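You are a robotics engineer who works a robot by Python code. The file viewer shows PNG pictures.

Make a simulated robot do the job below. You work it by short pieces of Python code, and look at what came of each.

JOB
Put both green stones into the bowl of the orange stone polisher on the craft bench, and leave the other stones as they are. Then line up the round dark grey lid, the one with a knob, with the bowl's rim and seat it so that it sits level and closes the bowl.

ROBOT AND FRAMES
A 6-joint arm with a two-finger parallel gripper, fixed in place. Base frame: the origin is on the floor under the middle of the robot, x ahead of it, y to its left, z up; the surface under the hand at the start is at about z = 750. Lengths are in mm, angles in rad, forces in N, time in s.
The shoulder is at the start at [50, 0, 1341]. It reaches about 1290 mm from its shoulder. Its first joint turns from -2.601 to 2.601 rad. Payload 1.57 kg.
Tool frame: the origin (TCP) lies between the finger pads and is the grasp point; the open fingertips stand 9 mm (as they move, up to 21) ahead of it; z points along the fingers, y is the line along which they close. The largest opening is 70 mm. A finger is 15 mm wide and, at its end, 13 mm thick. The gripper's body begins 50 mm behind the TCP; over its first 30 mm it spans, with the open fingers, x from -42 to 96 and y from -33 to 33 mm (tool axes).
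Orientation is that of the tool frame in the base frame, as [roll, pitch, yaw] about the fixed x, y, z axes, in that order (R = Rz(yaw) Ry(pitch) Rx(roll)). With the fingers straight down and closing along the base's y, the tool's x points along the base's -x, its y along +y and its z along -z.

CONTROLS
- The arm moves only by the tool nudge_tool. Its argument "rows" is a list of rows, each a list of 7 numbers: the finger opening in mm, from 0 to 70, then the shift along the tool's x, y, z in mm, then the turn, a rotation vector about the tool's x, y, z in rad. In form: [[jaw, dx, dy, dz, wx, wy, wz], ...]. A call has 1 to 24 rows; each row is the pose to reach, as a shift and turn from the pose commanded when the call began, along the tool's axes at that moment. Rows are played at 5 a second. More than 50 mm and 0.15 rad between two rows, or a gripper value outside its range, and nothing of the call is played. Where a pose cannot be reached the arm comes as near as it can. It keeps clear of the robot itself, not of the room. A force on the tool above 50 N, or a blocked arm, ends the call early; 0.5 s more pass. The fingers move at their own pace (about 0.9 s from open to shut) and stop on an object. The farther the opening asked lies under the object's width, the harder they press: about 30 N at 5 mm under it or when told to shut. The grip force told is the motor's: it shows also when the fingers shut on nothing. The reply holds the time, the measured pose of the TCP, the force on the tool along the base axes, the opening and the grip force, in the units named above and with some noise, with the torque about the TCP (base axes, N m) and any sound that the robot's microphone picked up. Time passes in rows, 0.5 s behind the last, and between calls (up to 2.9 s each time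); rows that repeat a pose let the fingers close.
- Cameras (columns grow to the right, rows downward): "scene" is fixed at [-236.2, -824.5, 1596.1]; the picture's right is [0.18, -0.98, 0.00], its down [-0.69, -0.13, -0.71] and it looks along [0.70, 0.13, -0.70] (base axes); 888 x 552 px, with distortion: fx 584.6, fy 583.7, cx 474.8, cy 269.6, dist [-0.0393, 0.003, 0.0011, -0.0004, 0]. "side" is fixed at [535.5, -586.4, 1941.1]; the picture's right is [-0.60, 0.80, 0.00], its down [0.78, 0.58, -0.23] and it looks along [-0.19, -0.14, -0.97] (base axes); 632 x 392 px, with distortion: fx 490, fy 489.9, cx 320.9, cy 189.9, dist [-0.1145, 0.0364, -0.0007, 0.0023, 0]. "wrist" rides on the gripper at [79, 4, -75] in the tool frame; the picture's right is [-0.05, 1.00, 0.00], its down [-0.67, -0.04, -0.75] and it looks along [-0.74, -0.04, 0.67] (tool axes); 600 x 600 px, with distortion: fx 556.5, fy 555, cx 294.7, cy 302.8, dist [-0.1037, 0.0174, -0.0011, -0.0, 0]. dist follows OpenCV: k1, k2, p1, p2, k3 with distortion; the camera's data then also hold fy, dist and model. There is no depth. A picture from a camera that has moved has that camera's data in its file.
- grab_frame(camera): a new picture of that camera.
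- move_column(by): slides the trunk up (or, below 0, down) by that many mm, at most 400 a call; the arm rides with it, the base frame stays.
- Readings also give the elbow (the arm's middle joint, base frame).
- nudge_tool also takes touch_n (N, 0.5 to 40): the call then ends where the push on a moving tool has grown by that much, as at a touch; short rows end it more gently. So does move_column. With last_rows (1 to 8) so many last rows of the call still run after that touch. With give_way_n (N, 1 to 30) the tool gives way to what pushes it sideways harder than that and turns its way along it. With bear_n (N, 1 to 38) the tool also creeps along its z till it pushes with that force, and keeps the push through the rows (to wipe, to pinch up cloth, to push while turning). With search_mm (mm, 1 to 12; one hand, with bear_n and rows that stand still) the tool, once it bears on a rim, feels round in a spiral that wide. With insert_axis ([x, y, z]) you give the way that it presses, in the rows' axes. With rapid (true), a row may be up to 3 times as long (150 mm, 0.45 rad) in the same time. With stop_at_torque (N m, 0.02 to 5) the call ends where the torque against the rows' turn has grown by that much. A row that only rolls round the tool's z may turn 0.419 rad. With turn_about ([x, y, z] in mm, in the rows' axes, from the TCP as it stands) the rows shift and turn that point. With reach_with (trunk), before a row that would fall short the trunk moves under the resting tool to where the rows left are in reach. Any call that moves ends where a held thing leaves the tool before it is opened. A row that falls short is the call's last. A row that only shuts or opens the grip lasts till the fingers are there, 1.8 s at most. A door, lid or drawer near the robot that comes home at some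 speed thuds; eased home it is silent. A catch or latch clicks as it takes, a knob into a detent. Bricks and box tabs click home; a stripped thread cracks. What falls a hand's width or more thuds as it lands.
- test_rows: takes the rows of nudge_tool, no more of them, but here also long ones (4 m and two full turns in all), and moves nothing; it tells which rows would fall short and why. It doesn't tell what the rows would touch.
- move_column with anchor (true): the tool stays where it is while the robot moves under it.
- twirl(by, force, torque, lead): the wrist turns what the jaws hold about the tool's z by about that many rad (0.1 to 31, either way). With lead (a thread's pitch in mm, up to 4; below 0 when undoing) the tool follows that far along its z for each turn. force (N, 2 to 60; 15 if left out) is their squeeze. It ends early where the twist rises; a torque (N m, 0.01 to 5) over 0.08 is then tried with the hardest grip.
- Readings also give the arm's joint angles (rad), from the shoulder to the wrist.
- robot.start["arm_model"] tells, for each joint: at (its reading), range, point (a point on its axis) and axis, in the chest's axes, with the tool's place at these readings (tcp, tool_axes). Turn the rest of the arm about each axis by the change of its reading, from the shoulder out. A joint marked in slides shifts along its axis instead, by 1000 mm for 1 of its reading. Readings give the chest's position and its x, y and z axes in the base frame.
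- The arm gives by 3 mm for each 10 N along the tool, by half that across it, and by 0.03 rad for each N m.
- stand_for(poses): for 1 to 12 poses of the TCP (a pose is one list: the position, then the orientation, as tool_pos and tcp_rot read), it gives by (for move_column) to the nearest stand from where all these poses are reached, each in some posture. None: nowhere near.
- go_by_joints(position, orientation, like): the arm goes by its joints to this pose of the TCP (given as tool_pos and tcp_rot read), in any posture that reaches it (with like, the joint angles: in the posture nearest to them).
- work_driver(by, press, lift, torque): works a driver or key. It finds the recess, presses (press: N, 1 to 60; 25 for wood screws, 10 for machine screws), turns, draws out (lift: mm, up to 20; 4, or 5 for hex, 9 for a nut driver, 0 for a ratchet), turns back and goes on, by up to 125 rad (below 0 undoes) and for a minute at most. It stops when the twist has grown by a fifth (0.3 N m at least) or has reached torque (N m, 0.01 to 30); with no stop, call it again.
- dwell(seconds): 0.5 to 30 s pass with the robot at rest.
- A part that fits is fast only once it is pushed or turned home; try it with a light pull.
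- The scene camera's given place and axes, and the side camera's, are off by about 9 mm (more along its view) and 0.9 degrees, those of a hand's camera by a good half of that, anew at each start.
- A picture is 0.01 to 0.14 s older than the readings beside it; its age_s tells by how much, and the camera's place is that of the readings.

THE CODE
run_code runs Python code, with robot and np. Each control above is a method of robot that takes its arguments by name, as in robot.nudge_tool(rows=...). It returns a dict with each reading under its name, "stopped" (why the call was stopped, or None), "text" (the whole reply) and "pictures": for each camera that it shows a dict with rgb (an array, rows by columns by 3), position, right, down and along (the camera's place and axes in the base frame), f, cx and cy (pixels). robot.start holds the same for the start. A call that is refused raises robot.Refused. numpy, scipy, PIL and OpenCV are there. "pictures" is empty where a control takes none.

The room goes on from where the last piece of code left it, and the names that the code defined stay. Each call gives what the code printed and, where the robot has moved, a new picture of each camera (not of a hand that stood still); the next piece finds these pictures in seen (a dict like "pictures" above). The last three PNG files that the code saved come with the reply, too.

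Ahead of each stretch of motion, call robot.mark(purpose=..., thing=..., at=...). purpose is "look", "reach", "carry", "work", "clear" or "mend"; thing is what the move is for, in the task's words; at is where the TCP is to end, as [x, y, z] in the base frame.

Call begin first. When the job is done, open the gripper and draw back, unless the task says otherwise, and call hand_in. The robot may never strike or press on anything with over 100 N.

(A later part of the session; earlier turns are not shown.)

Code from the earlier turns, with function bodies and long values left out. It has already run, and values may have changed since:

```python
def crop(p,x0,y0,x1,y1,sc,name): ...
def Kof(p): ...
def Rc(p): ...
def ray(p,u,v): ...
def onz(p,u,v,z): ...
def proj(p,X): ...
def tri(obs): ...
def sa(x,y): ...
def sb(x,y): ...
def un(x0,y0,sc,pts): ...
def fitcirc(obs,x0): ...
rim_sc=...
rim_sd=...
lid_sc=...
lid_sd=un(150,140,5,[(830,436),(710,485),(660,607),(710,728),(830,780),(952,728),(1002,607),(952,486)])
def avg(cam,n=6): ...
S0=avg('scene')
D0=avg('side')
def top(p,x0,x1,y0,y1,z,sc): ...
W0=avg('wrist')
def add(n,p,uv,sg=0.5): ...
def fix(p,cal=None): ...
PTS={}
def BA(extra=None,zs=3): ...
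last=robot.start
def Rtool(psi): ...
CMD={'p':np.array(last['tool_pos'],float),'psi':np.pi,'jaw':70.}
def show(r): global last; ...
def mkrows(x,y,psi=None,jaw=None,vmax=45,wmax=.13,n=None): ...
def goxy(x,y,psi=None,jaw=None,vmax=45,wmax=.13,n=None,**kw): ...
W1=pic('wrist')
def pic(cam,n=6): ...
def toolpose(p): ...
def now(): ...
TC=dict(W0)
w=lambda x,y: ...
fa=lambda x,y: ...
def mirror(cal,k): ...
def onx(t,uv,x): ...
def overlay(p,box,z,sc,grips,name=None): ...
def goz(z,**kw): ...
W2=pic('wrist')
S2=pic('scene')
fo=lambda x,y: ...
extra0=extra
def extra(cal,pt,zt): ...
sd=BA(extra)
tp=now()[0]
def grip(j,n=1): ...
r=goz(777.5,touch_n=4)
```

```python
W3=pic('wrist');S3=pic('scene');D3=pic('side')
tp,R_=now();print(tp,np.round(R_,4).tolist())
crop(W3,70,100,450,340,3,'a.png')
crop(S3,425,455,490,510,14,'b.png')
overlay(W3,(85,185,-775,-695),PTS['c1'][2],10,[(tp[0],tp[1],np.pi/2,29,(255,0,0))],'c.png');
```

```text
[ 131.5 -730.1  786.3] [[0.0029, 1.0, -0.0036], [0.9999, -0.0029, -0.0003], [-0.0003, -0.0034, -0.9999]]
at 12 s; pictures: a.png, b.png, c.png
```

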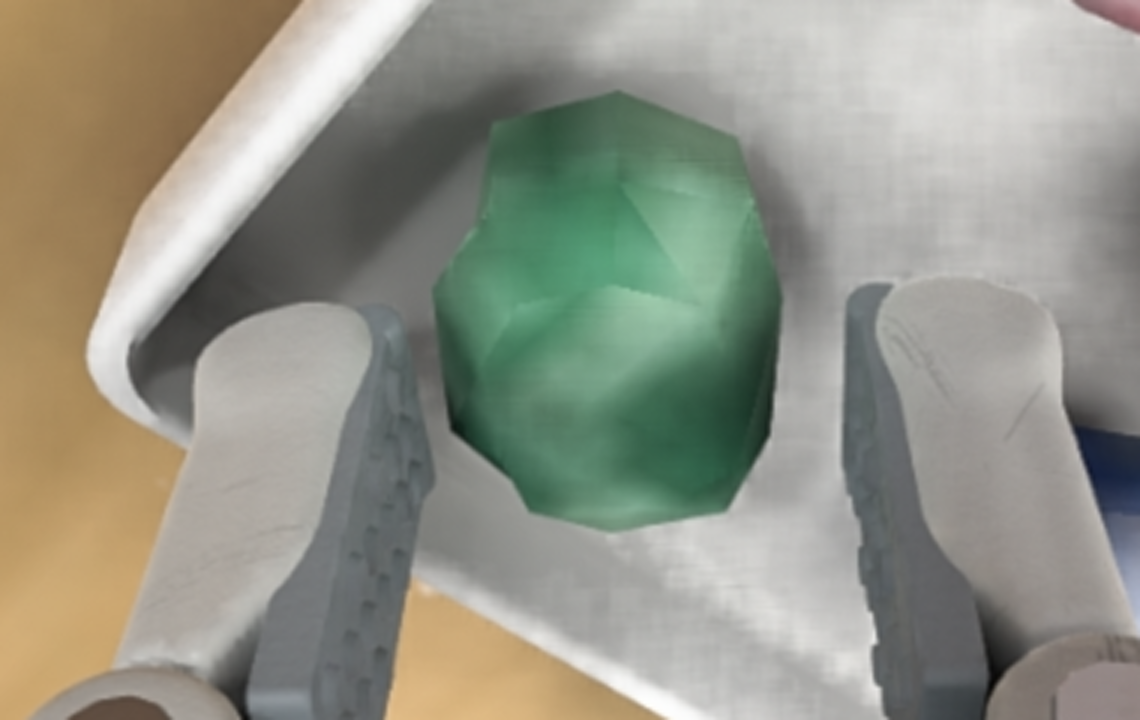

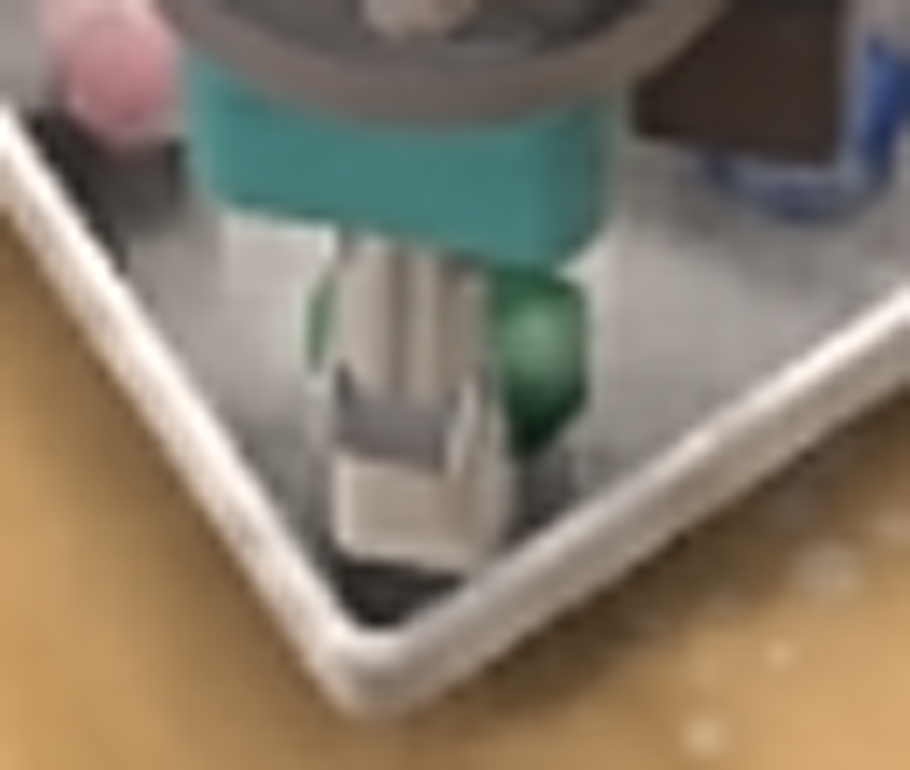

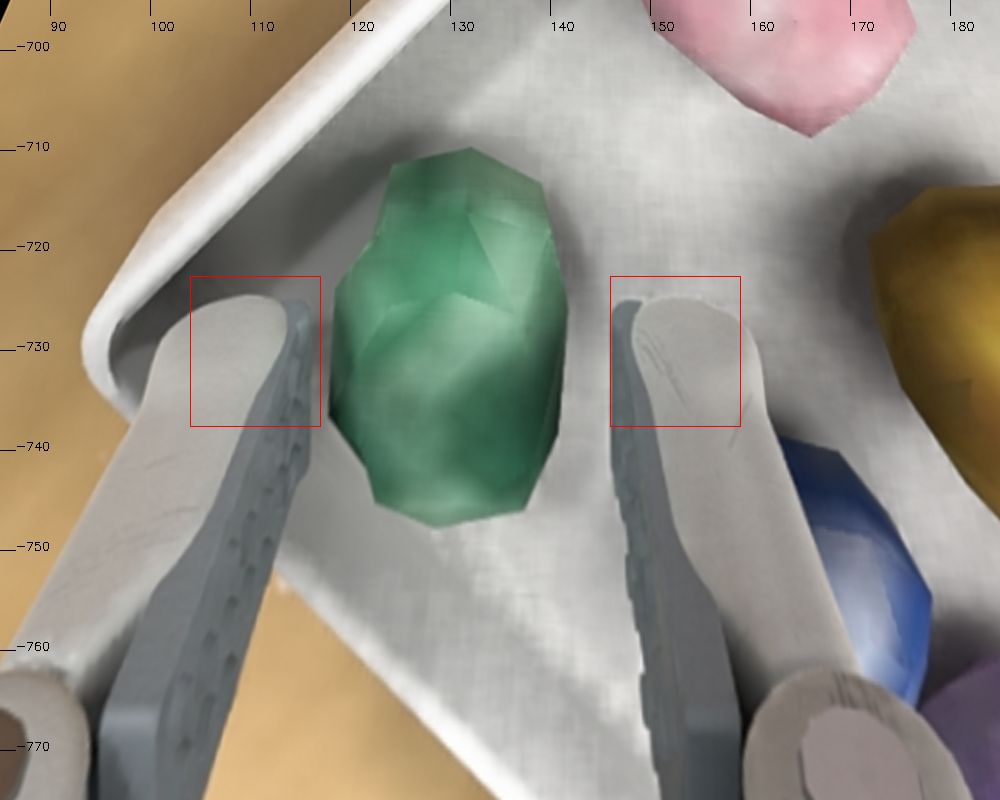

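```python
CMD['p'][:2]=131.4,-730.5
robot.mark(purpose='reach',thing='first green stone',at=[131.7,-728.3,778.5])
goxy(131.7,-728.3,n=1)
r=goz(778.5,touch_n=4)
if not r['stopped']:
    grip(16)
```

```text
{'stopped': None, 'time_s': 12.4, 'tool_pos': [130.8, -729.6, 786.6], 'tcp_rot': [-3.139, 0.003, 1.571], 'contact_force': [-0.4, -0.2, 0.6], 'torque': [0.0, -0.02, 0.02], 'grip_width': 28.9, 'grip_force': 0.1, 'joint angles': [1.459, 0.0, 0.134, 0.119, -0.003, -1.567, 0.112]}
["joints allow a turn about the tool's z of: [2.793, -2.967]"]
{'stopped': 'the force on the tool changed by as much as was asked; the commanded pose is now the measured one', 'time_s': 13.4, 'tool_pos': [132.6, -730.0, 785.1], 'tcp_rot': [-3.139, 0.003, 1.571], 'contact_force': [0.4, -0.1, 0.3], 'torque': [-0.03, 0.02, -0.02], 'grip_width': 28.9, 'grip_force': 0.0, 'joint angles': [1.459, 0.0, 0.134, 0.119, -0.003, -1.567, 0.112]}
['stopped: the force on the tool changed by as much as was asked; the commanded pose is now the measured one']
at 13 s; pictures: scene, wrist, side
```

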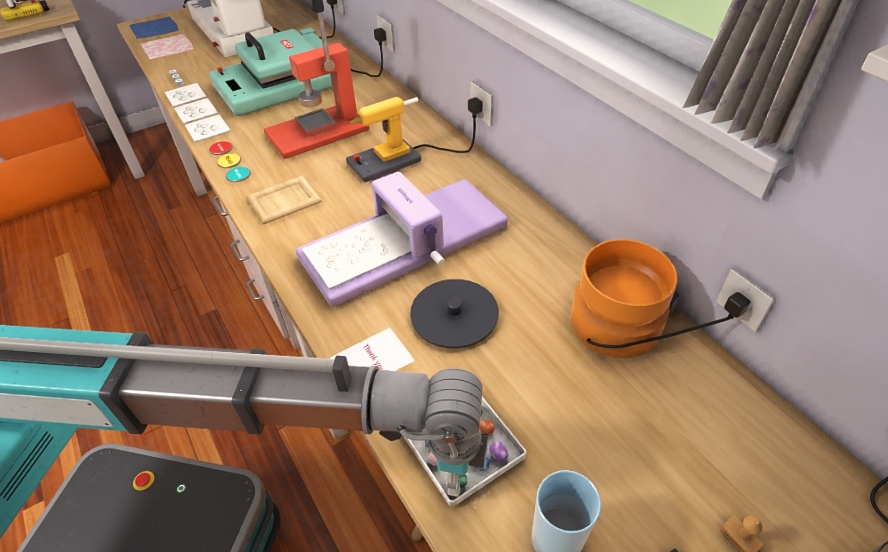

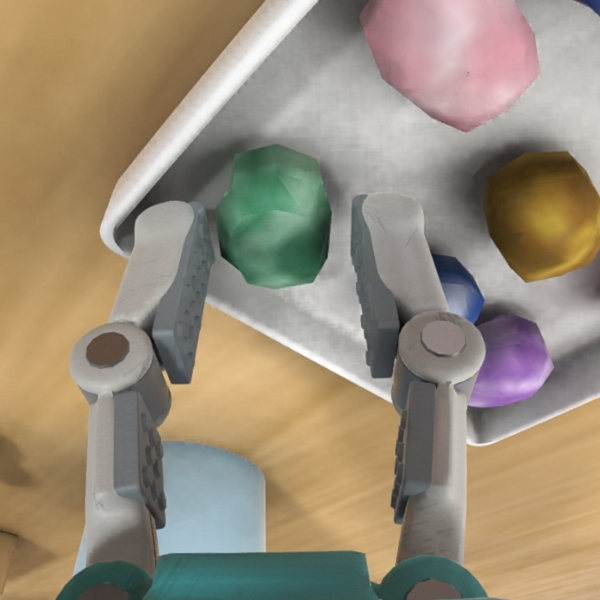

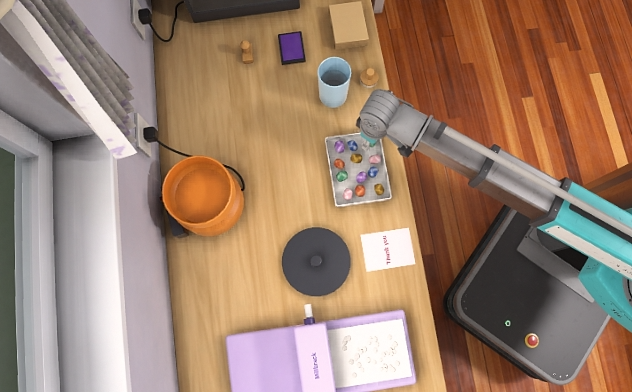

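```python
W4=pic('wrist');S4=pic('scene',12);D4=pic('side')
tp,R_=now();print(tp,np.round(R_,4).tolist())
crop(W4,70,100,450,340,3,'a.png')
crop(S4,425,455,490,510,14,'b.png')
overlay(W4,(85,185,-775,-695),766.5,10,[(tp[0],tp[1],np.pi/2,29,(255,0,0))],'c.png');
S=fix(S4)
for q in [(131.7-27.5,-728.5+7.5,767),(131.7-27.5,-728.5-7.5,767)]: print((proj(S,q)[0]-[425,455]+.5)*14)
```

```text
[ 133.  -728.8  784.7] [[0.0024, 1.0, -0.0017], [1.0, -0.0024, -0.0009], [-0.001, -0.0016, -1.0]]
[307. 562.]
[449.1 587.7]
at 13 s; pictures: a.png, b.png, c.png
```

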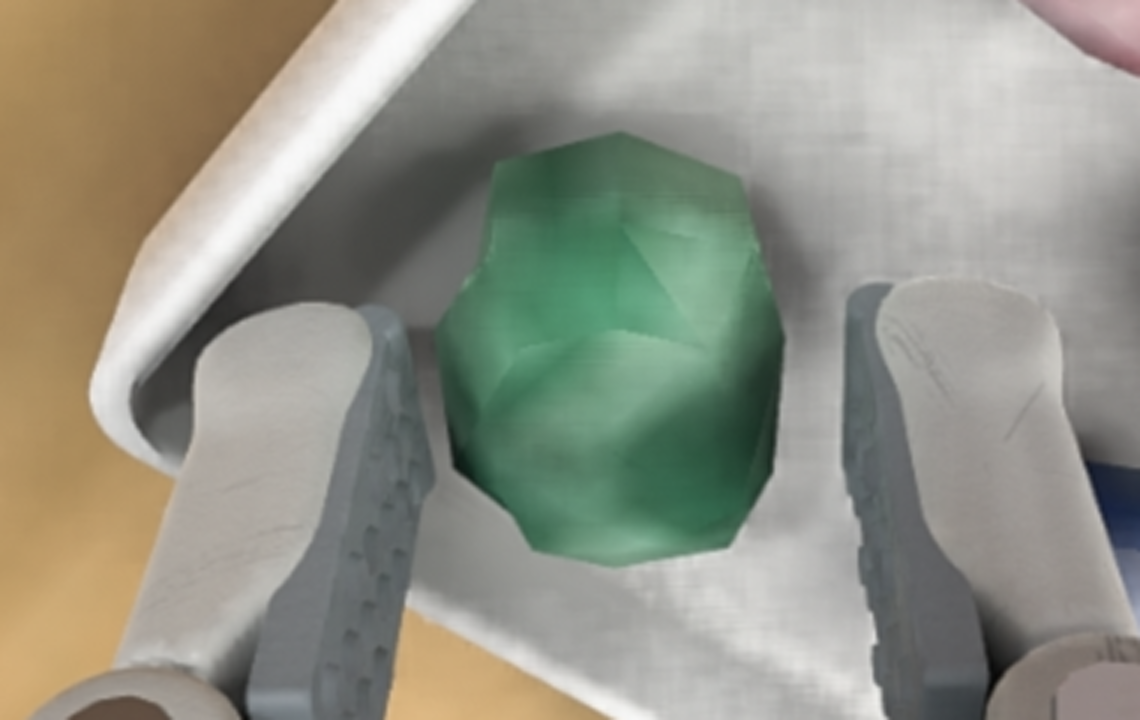

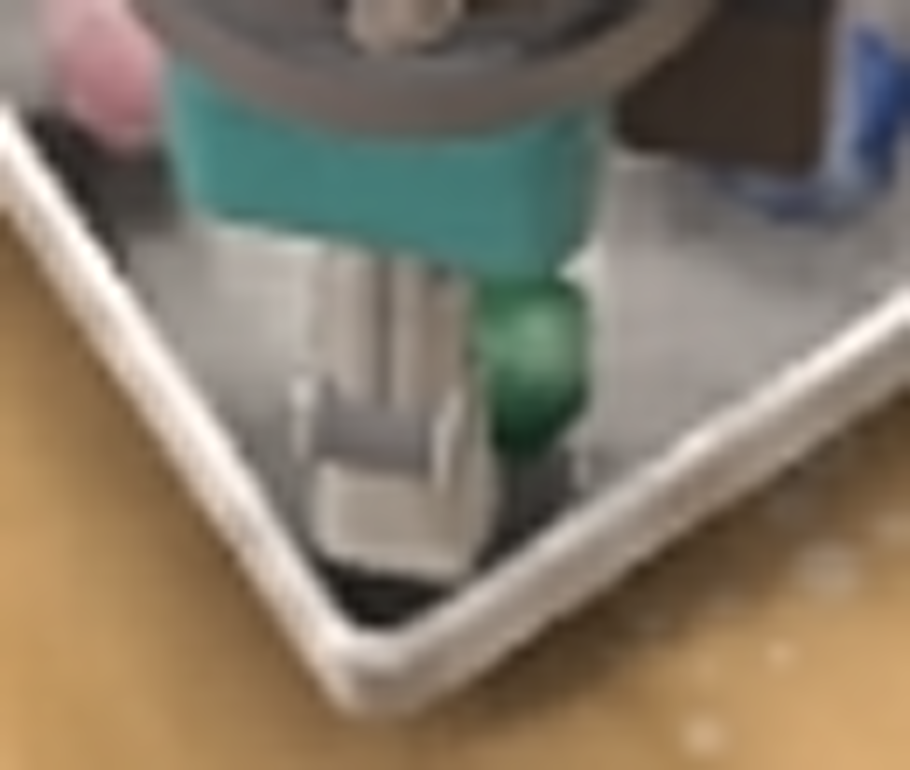

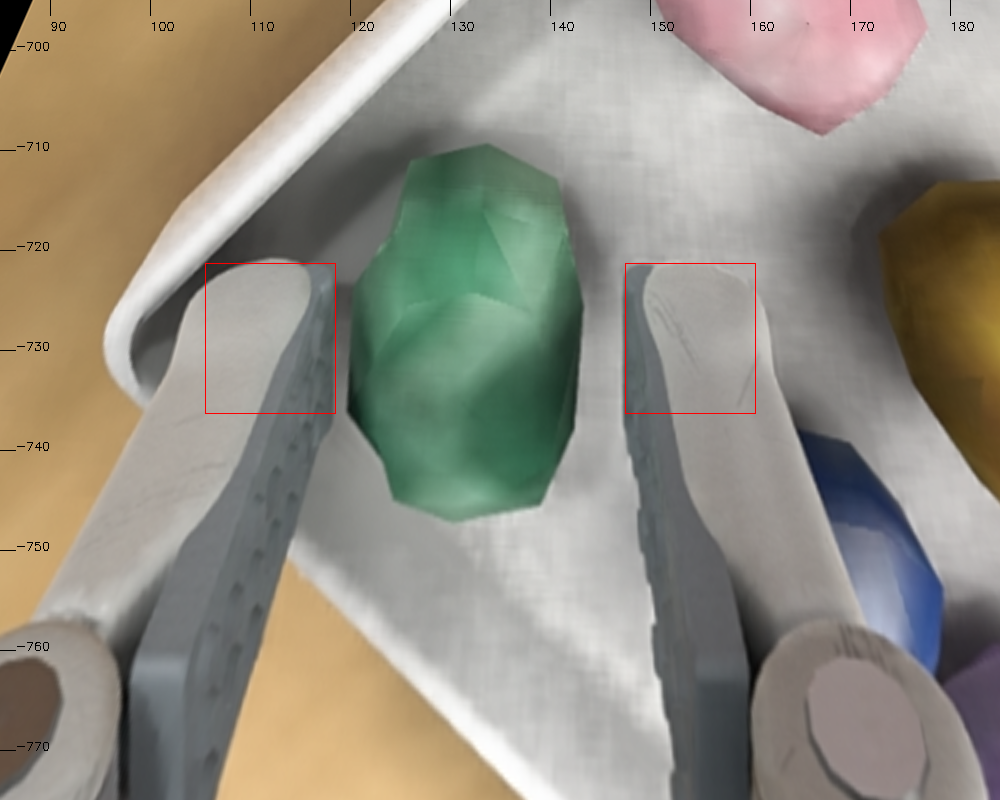

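```python
CMD['p'][:2]=131.7,-729
robot.mark(purpose='reach',thing='first green stone',at=[133.2,-729.3,779])
goxy(133.2,-729.3,jaw=25.9,n=2)
r=goz(779,touch_n=4)
if not r['stopped']:
    grip(16)
```

```text
{'stopped': None, 'time_s': 14.0, 'tool_pos': [131.7, -730.8, 784.5], 'tcp_rot': [-3.139, 0.003, 1.571], 'contact_force': [0.5, -0.8, 0.3], 'torque': [-0.01, 0.05, -0.01], 'grip_width': 25.7, 'grip_force': 0.0, 'joint angles': [1.457, 0.0, 0.136, 0.119, -0.003, -1.567, 0.113]}
["joints allow a turn about the tool's z of: [2.793, -2.967]"]
{'stopped': None, 'time_s': 14.9, 'tool_pos': [132.6, -730.1, 779.5], 'tcp_rot': [-3.139, 0.003, 1.571], 'contact_force': [0.1, -1.3, -0.4], 'torque': [0.0, 0.0, -0.01], 'grip_width': 25.7, 'grip_force': 0.1, 'joint angles': [1.457, 0.0, 0.136, 0.119, -0.003, -1.567, 0.113]}
{'stopped': None, 'time_s': 16.0, 'tool_pos': [132.6, -730.0, 779.7], 'tcp_rot': [-3.139, 0.003, 1.571], 'contact_force': [-0.1, -0.6, 0.4], 'torque': [0.0, 0.02, 0.0], 'grip_width': 22.9, 'grip_force': 29.3, 'joint angles': [1.457, 0.0, 0.136, 0.119, -0.003, -1.567, 0.112]}
['mean force: [0.05, -0.11, 0.47]', "joints allow a turn about the tool's z of: [2.793, -2.967]"]
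at 16 s; pictures: scene, wrist, side
```

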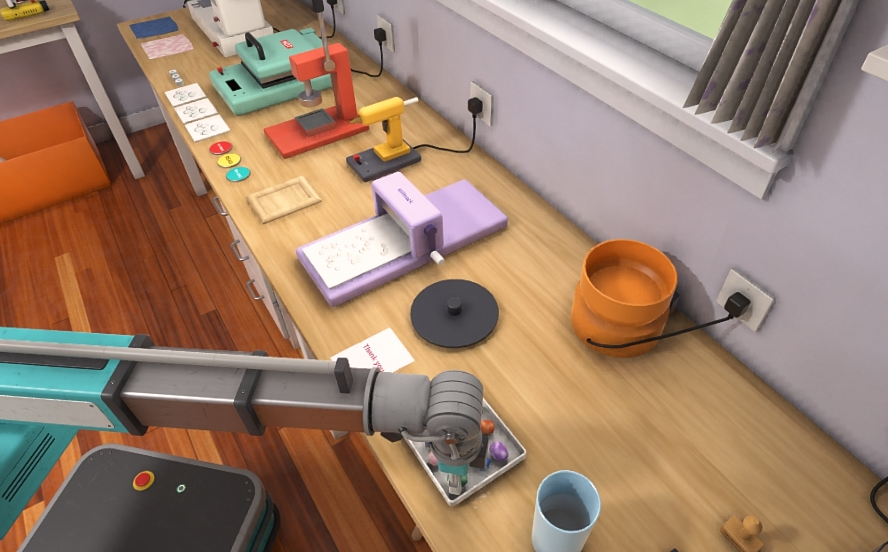

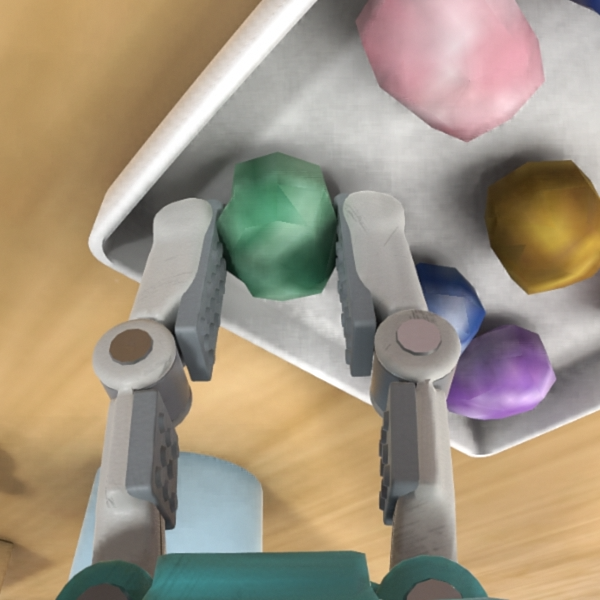

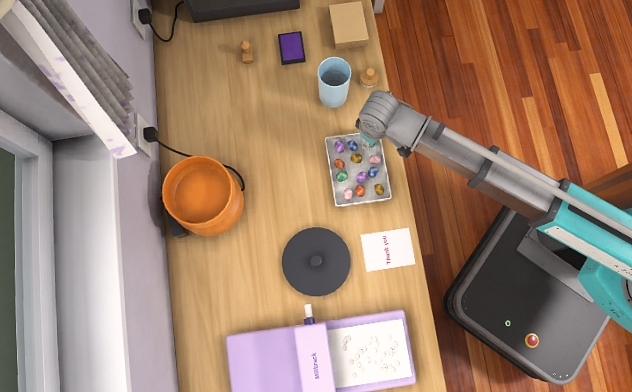

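```python
S=fix(S0);D=fix(D0)
RIM=fitcirc([(S,rim_sc),(D,rim_sd)],[500,-900,900,75]);print('rim',RIM)
print('lid',fitcirc([(S,lid_sc),(D,lid_sd)],[450,-650,780,75]))
fl_sc=un(560,225,7,[(215,368),(280,312),(350,290),(430,285),(520,305),(600,345),(670,405),(705,470),(710,510)])
fl_sd=un(150,140,5,[(127,275),(140,210),(180,165),(250,140),(320,150),(135,330),(165,380)])
print('floor',fitcirc([(S,fl_sc),(D,fl_sd)],[500,-950,830,65]))
print('curtain',PTS['cur1'],PTS['cur2'])
c=np.array([138.2,-731,871.2+186])
for z in (35,40,45): print(z,(proj(S,[c+[0,-z,0],c+[0,0,z]])-[360,300]+.5)*5)
print(robot.test_rows(rows=mkrows(470,-950,np.radians(115))[0])['text'])
```

```text
rim (array([ 494.6, -960.7,  885.2,   79.9]), np.float64(1.1583555670370251))
lid (array([ 453.5, -660.2,  761. ,   82.5]), np.float64(0.5281682295048542))
floor (array([ 494.1, -961.2,  831.4,   65.9]), np.float64(1.062144557059395))
curtain [ 519.2 -976.5 1185.8] [  435.4 -1059.3  1186. ]
35 [[624.6 320.3]
 [468.1 201.7]]
40 [[646.7 323.7]
 [467.6 187.5]]
45 [[668.8 327.1]
 [467.1 173.1]]
every row is in reach
at 16 s; pictures: scene, wrist, side
```

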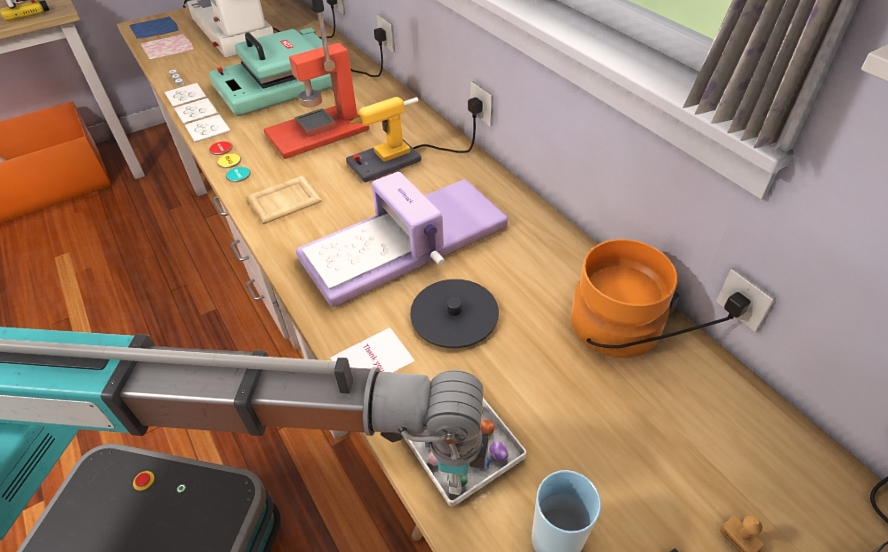

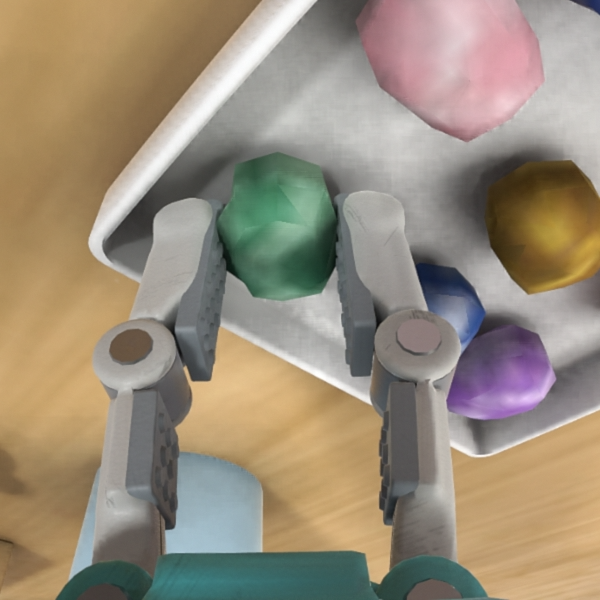

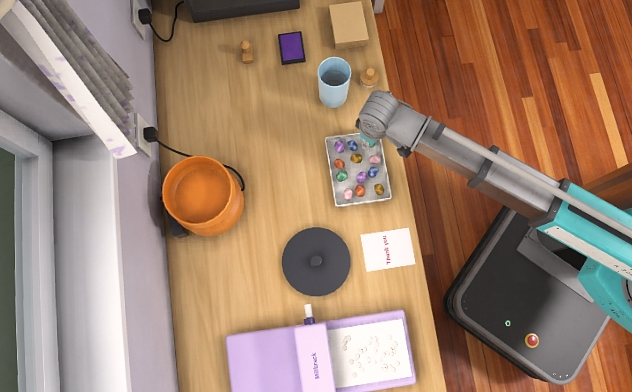

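```python
robot.mark(purpose='carry',thing='first green stone',at=[492,-976,857])
goz(932)
S5=pic('scene');D5=pic('side')
assert last['grip_width']>19
goxy(492,-976,vmax=42)
```

```text
{'stopped': None, 'time_s': 18.3, 'tool_pos': [132.8, -731.4, 931.5], 'tcp_rot': [-3.139, 0.003, 1.571], 'contact_force': [-0.4, -0.3, 0.0], 'torque': [0.0, -0.02, -0.04], 'grip_width': 22.9, 'grip_force': 29.5, 'joint angles': [1.457, 0.0, 0.136, 0.119, -0.003, -1.567, 0.113]}
{'stopped': None, 'time_s': 21.6, 'tool_pos': [491.6, -977.1, 930.4], 'tcp_rot': [-3.139, 0.003, 1.571], 'contact_force': [0.0, -0.9, 0.3], 'torque': [-0.03, 0.0, -0.02], 'grip_width': 22.9, 'grip_force': 29.6, 'joint angles': [1.145, 0.0, 0.304, 0.288, -0.003, -1.567, 0.424]}
["joints allow a turn about the tool's z of: [2.443, -3.316]"]
at 22 s; pictures: scene, wrist, side
```

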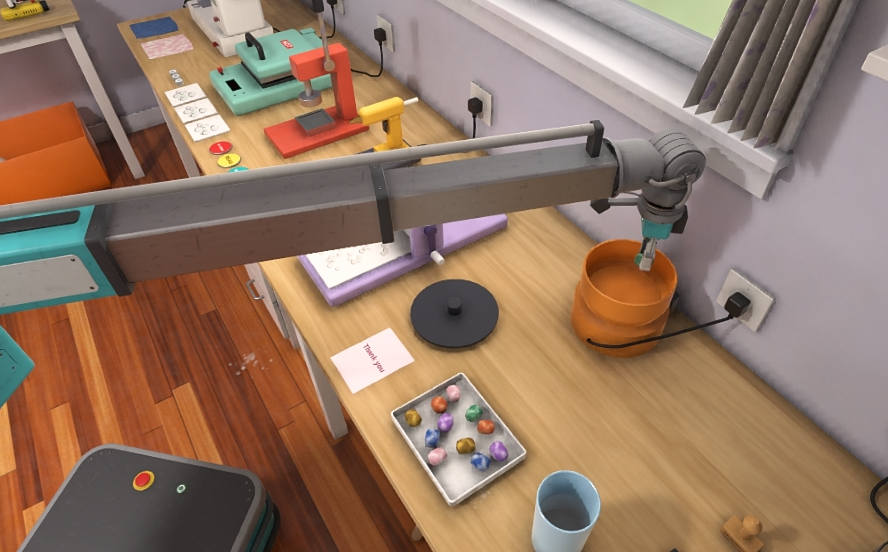

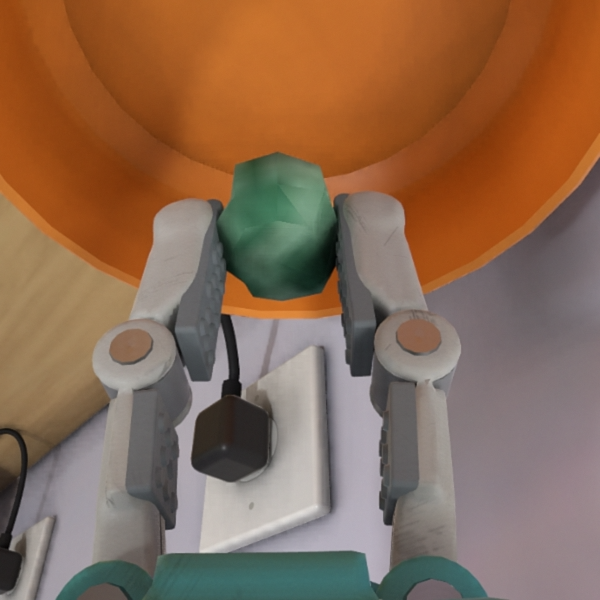

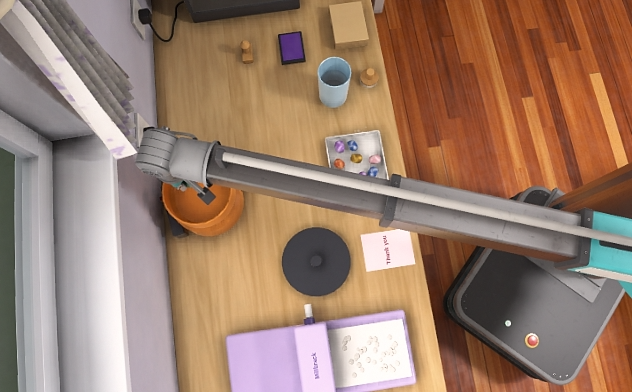

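```python
W6=pic('wrist');S6=pic('scene');D6=pic('side');print(now()[0])
goz(867)
W7=pic('wrist');print(now()[0])
r=goz(850,touch_n=3)
```

```text
[ 492.2 -976.4  931.9]
{'stopped': None, 'time_s': 22.9, 'tool_pos': [491.5, -977.7, 867.9], 'tcp_rot': [-3.139, 0.003, 1.571], 'contact_force': [0.4, 0.3, -0.4], 'torque': [-0.01, 0.05, -0.03], 'grip_width': 22.9, 'grip_force': 29.0, 'joint angles': [1.145, 0.0, 0.304, 0.288, -0.003, -1.569, 0.424]}
[ 491.9 -976.5  866.7]
{'stopped': 'the force on the tool changed by as much as was asked; the commanded pose is now the measured one', 'time_s': 24.4, 'tool_pos': [491.6, -977.7, 855.4], 'tcp_rot': [-3.141, 0.005, 1.571], 'contact_force': [0.2, -0.3, 3.6], 'torque': [0.01, -0.04, -0.02], 'grip_width': 22.9, 'grip_force': 28.9, 'joint angles': [1.145, 0.0, 0.304, 0.288, -0.003, -1.567, 0.424]}
['stopped: the force on the tool changed by as much as was asked; the commanded pose is now the measured one']
at 24 s; pictures: scene, wrist, side
```

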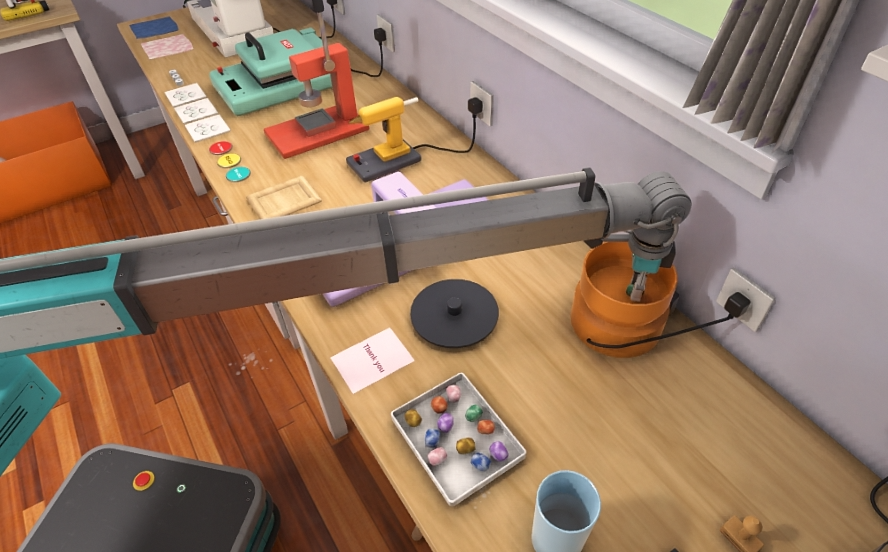

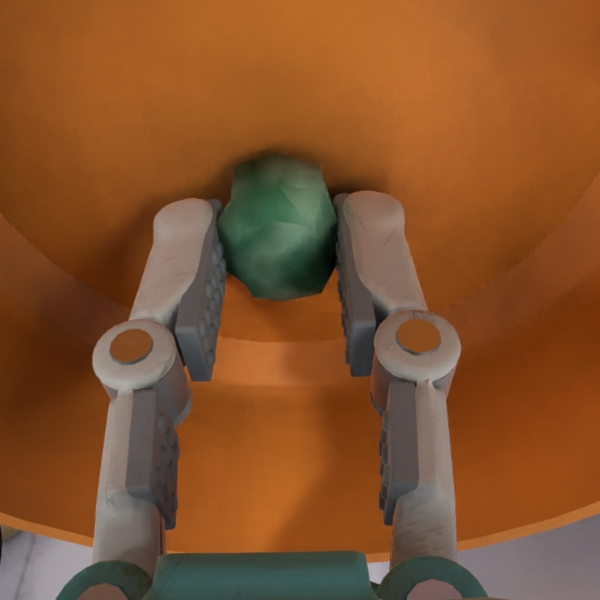

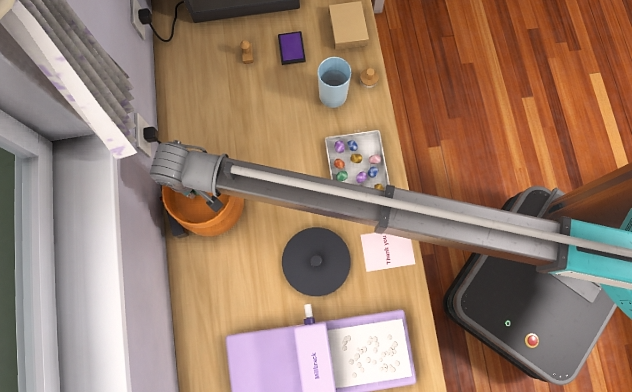

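```python
W8=pic('wrist')
robot.mark(purpose='clear',thing='first green stone',at=[492,-976,928])
grip(35)
goz(928)
W9=pic('wrist');print(now()[0])
G=[(246.5,-734,np.radians(90),34,(255,0,0)),(246.5,-734,np.radians(175),29,(0,0,255))]
overlay(D0,(200,300,-785,-685),764.5,10,G,'a.png')
overlay(S0,(200,300,-785,-685),764.5,10,G,'b.png')
overlay(W1,(200,300,-785,-685),764.5,10,G,'c.png');
```

```text
{'stopped': None, 'time_s': 24.9, 'tool_pos': [491.7, -977.7, 855.1], 'tcp_rot': [-3.141, 0.005, 1.571], 'contact_force': [0.8, 0.5, 0.3], 'torque': [0.02, 0.01, 0.0], 'grip_width': 34.6, 'grip_force': 0.0, 'joint angles': [1.145, 0.0, 0.304, 0.288, -0.003, -1.567, 0.424]}
['mean force: [0.12, -0.07, 1.11]', "joints allow a turn about the tool's z of: [2.443, -3.316]"]
{'stopped': None, 'time_s': 26.3, 'tool_pos': [492.4, -977.0, 927.9], 'tcp_rot': [-3.141, 0.005, 1.571], 'contact_force': [1.0, -0.7, 1.0], 'torque': [-0.01, 0.02, 0.01], 'grip_width': 34.6, 'grip_force': 0.1, 'joint angles': [1.145, 0.0, 0.304, 0.288, -0.003, -1.567, 0.424]}
[ 492.2 -976.7  926.7]
at 26 s; pictures: scene, wrist, side, a.png, b.png, c.png
```

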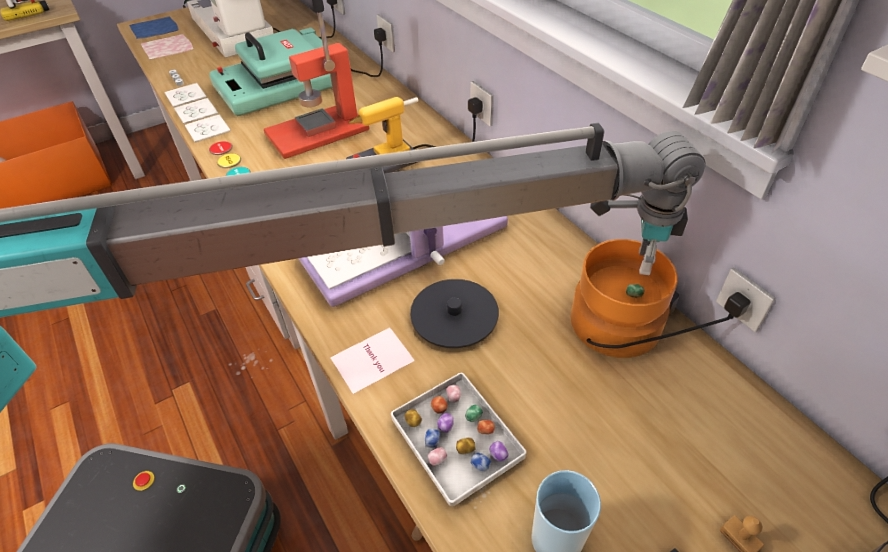

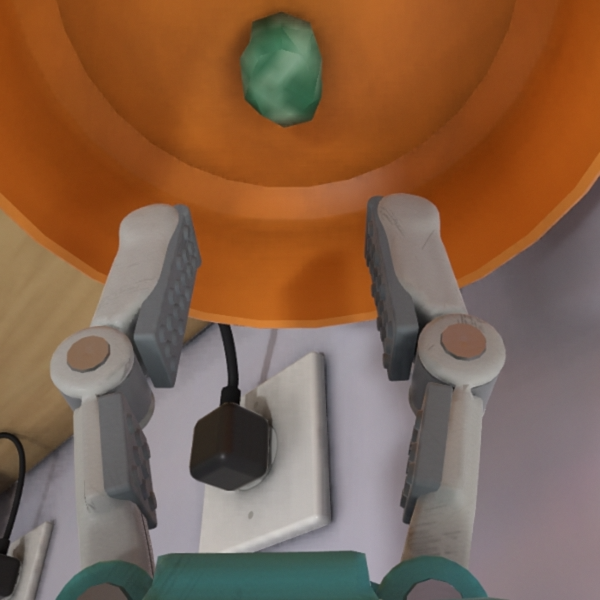

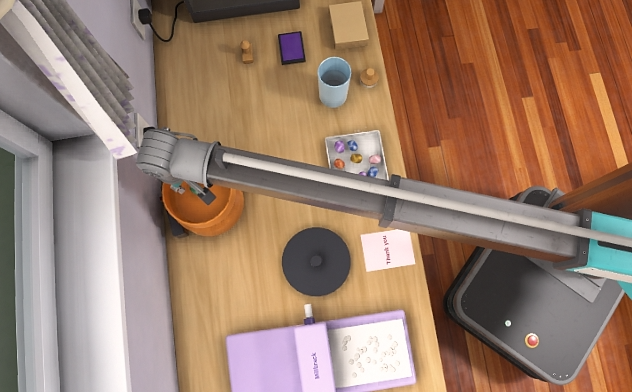

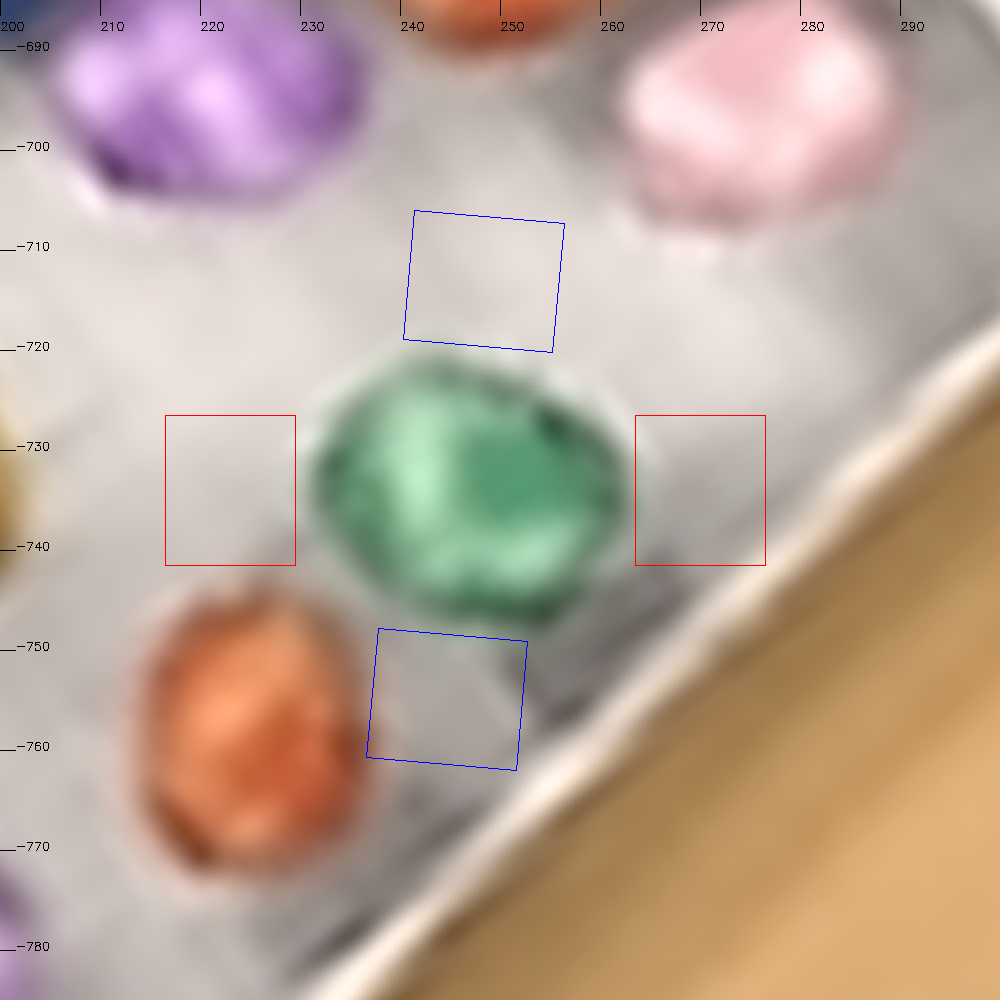

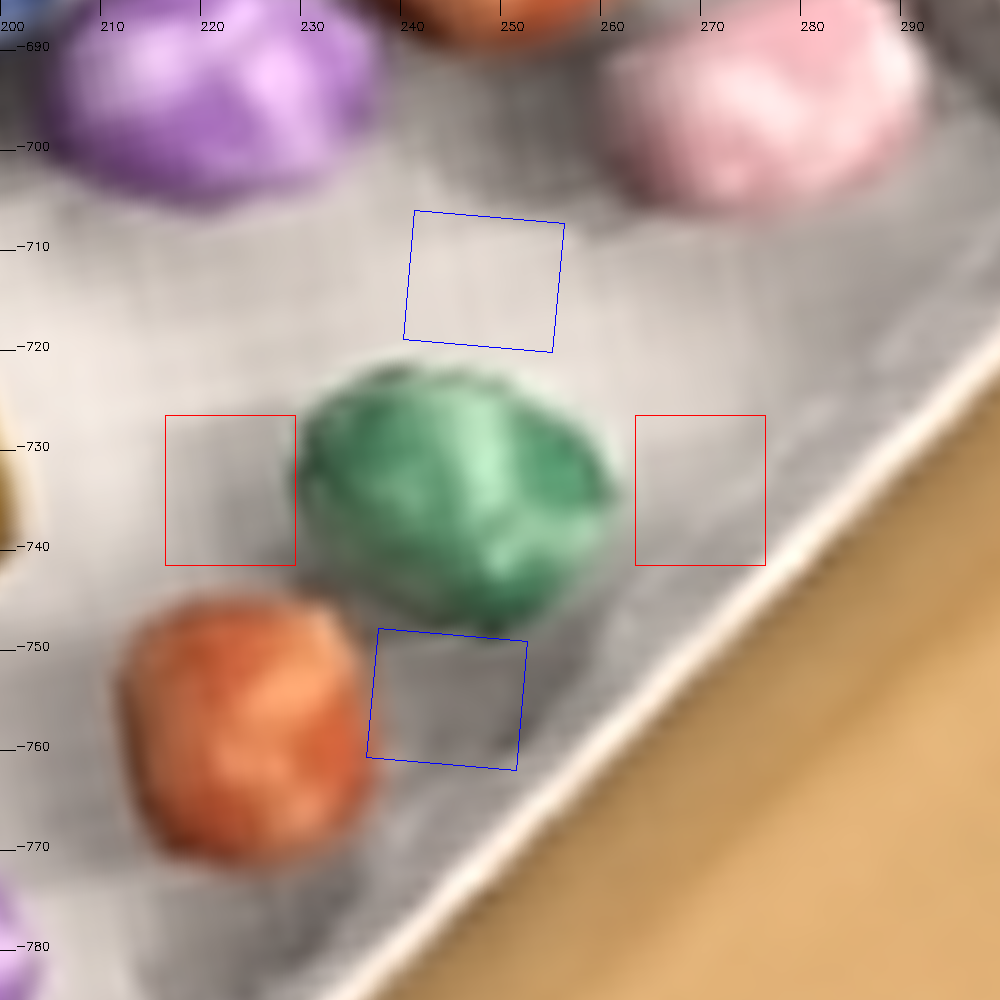

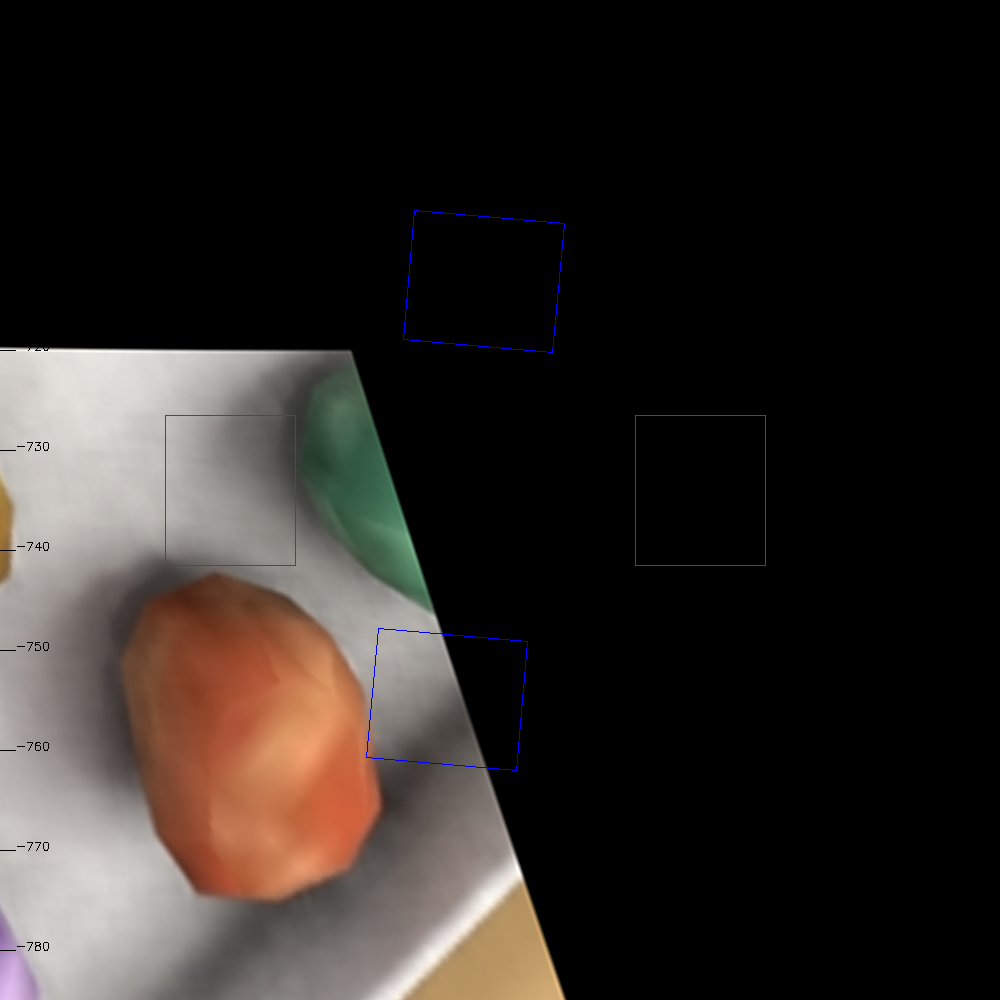

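```python
CMD['p'][:2]=492,-976.5
robot.mark(purpose='reach',thing='second green stone',at=[246,-731.5,779])
goxy(246,-731.3,np.radians(96),vmax=42)
goz(803)
W10=pic('wrist');S10=pic('scene');D10=pic('side');tp=now()[0];print(tp)
crop(W10,0,0,600,400,2,'a.png')
overlay(W10,(200,300,-785,-685),766.5,10,[(tp[0],tp[1],CMD['psi'],34.6,(255,0,0))],'b.png');
```

```text
{'stopped': None, 'time_s': 29.0, 'tool_pos': [245.6, -730.0, 927.7], 'tcp_rot': [3.139, 0.002, 1.678], 'contact_force': [-1.6, 0.3, 0.5], 'torque': [0.03, 0.01, 0.01], 'grip_width': 34.6, 'grip_force': 0.1, 'joint angles': [1.309, 0.0, 0.145, 0.131, 0.002, -1.569, 0.152]}
["joints allow a turn about the tool's z of: [2.793, -3.142]"]
{'stopped': None, 'time_s': 30.9, 'tool_pos': [244.9, -729.5, 802.7], 'tcp_rot': [3.141, 0.002, 1.678], 'contact_force': [-0.9, -0.5, -0.4], 'torque': [0.0, -0.02, 0.02], 'grip_width': 34.6, 'grip_force': 0.1, 'joint angles': [1.309, 0.0, 0.145, 0.131, 0.0, -1.569, 0.154]}
[ 244.8 -730.9  803.6]
at 31 s; pictures: scene, wrist, side, a.png, b.png
```

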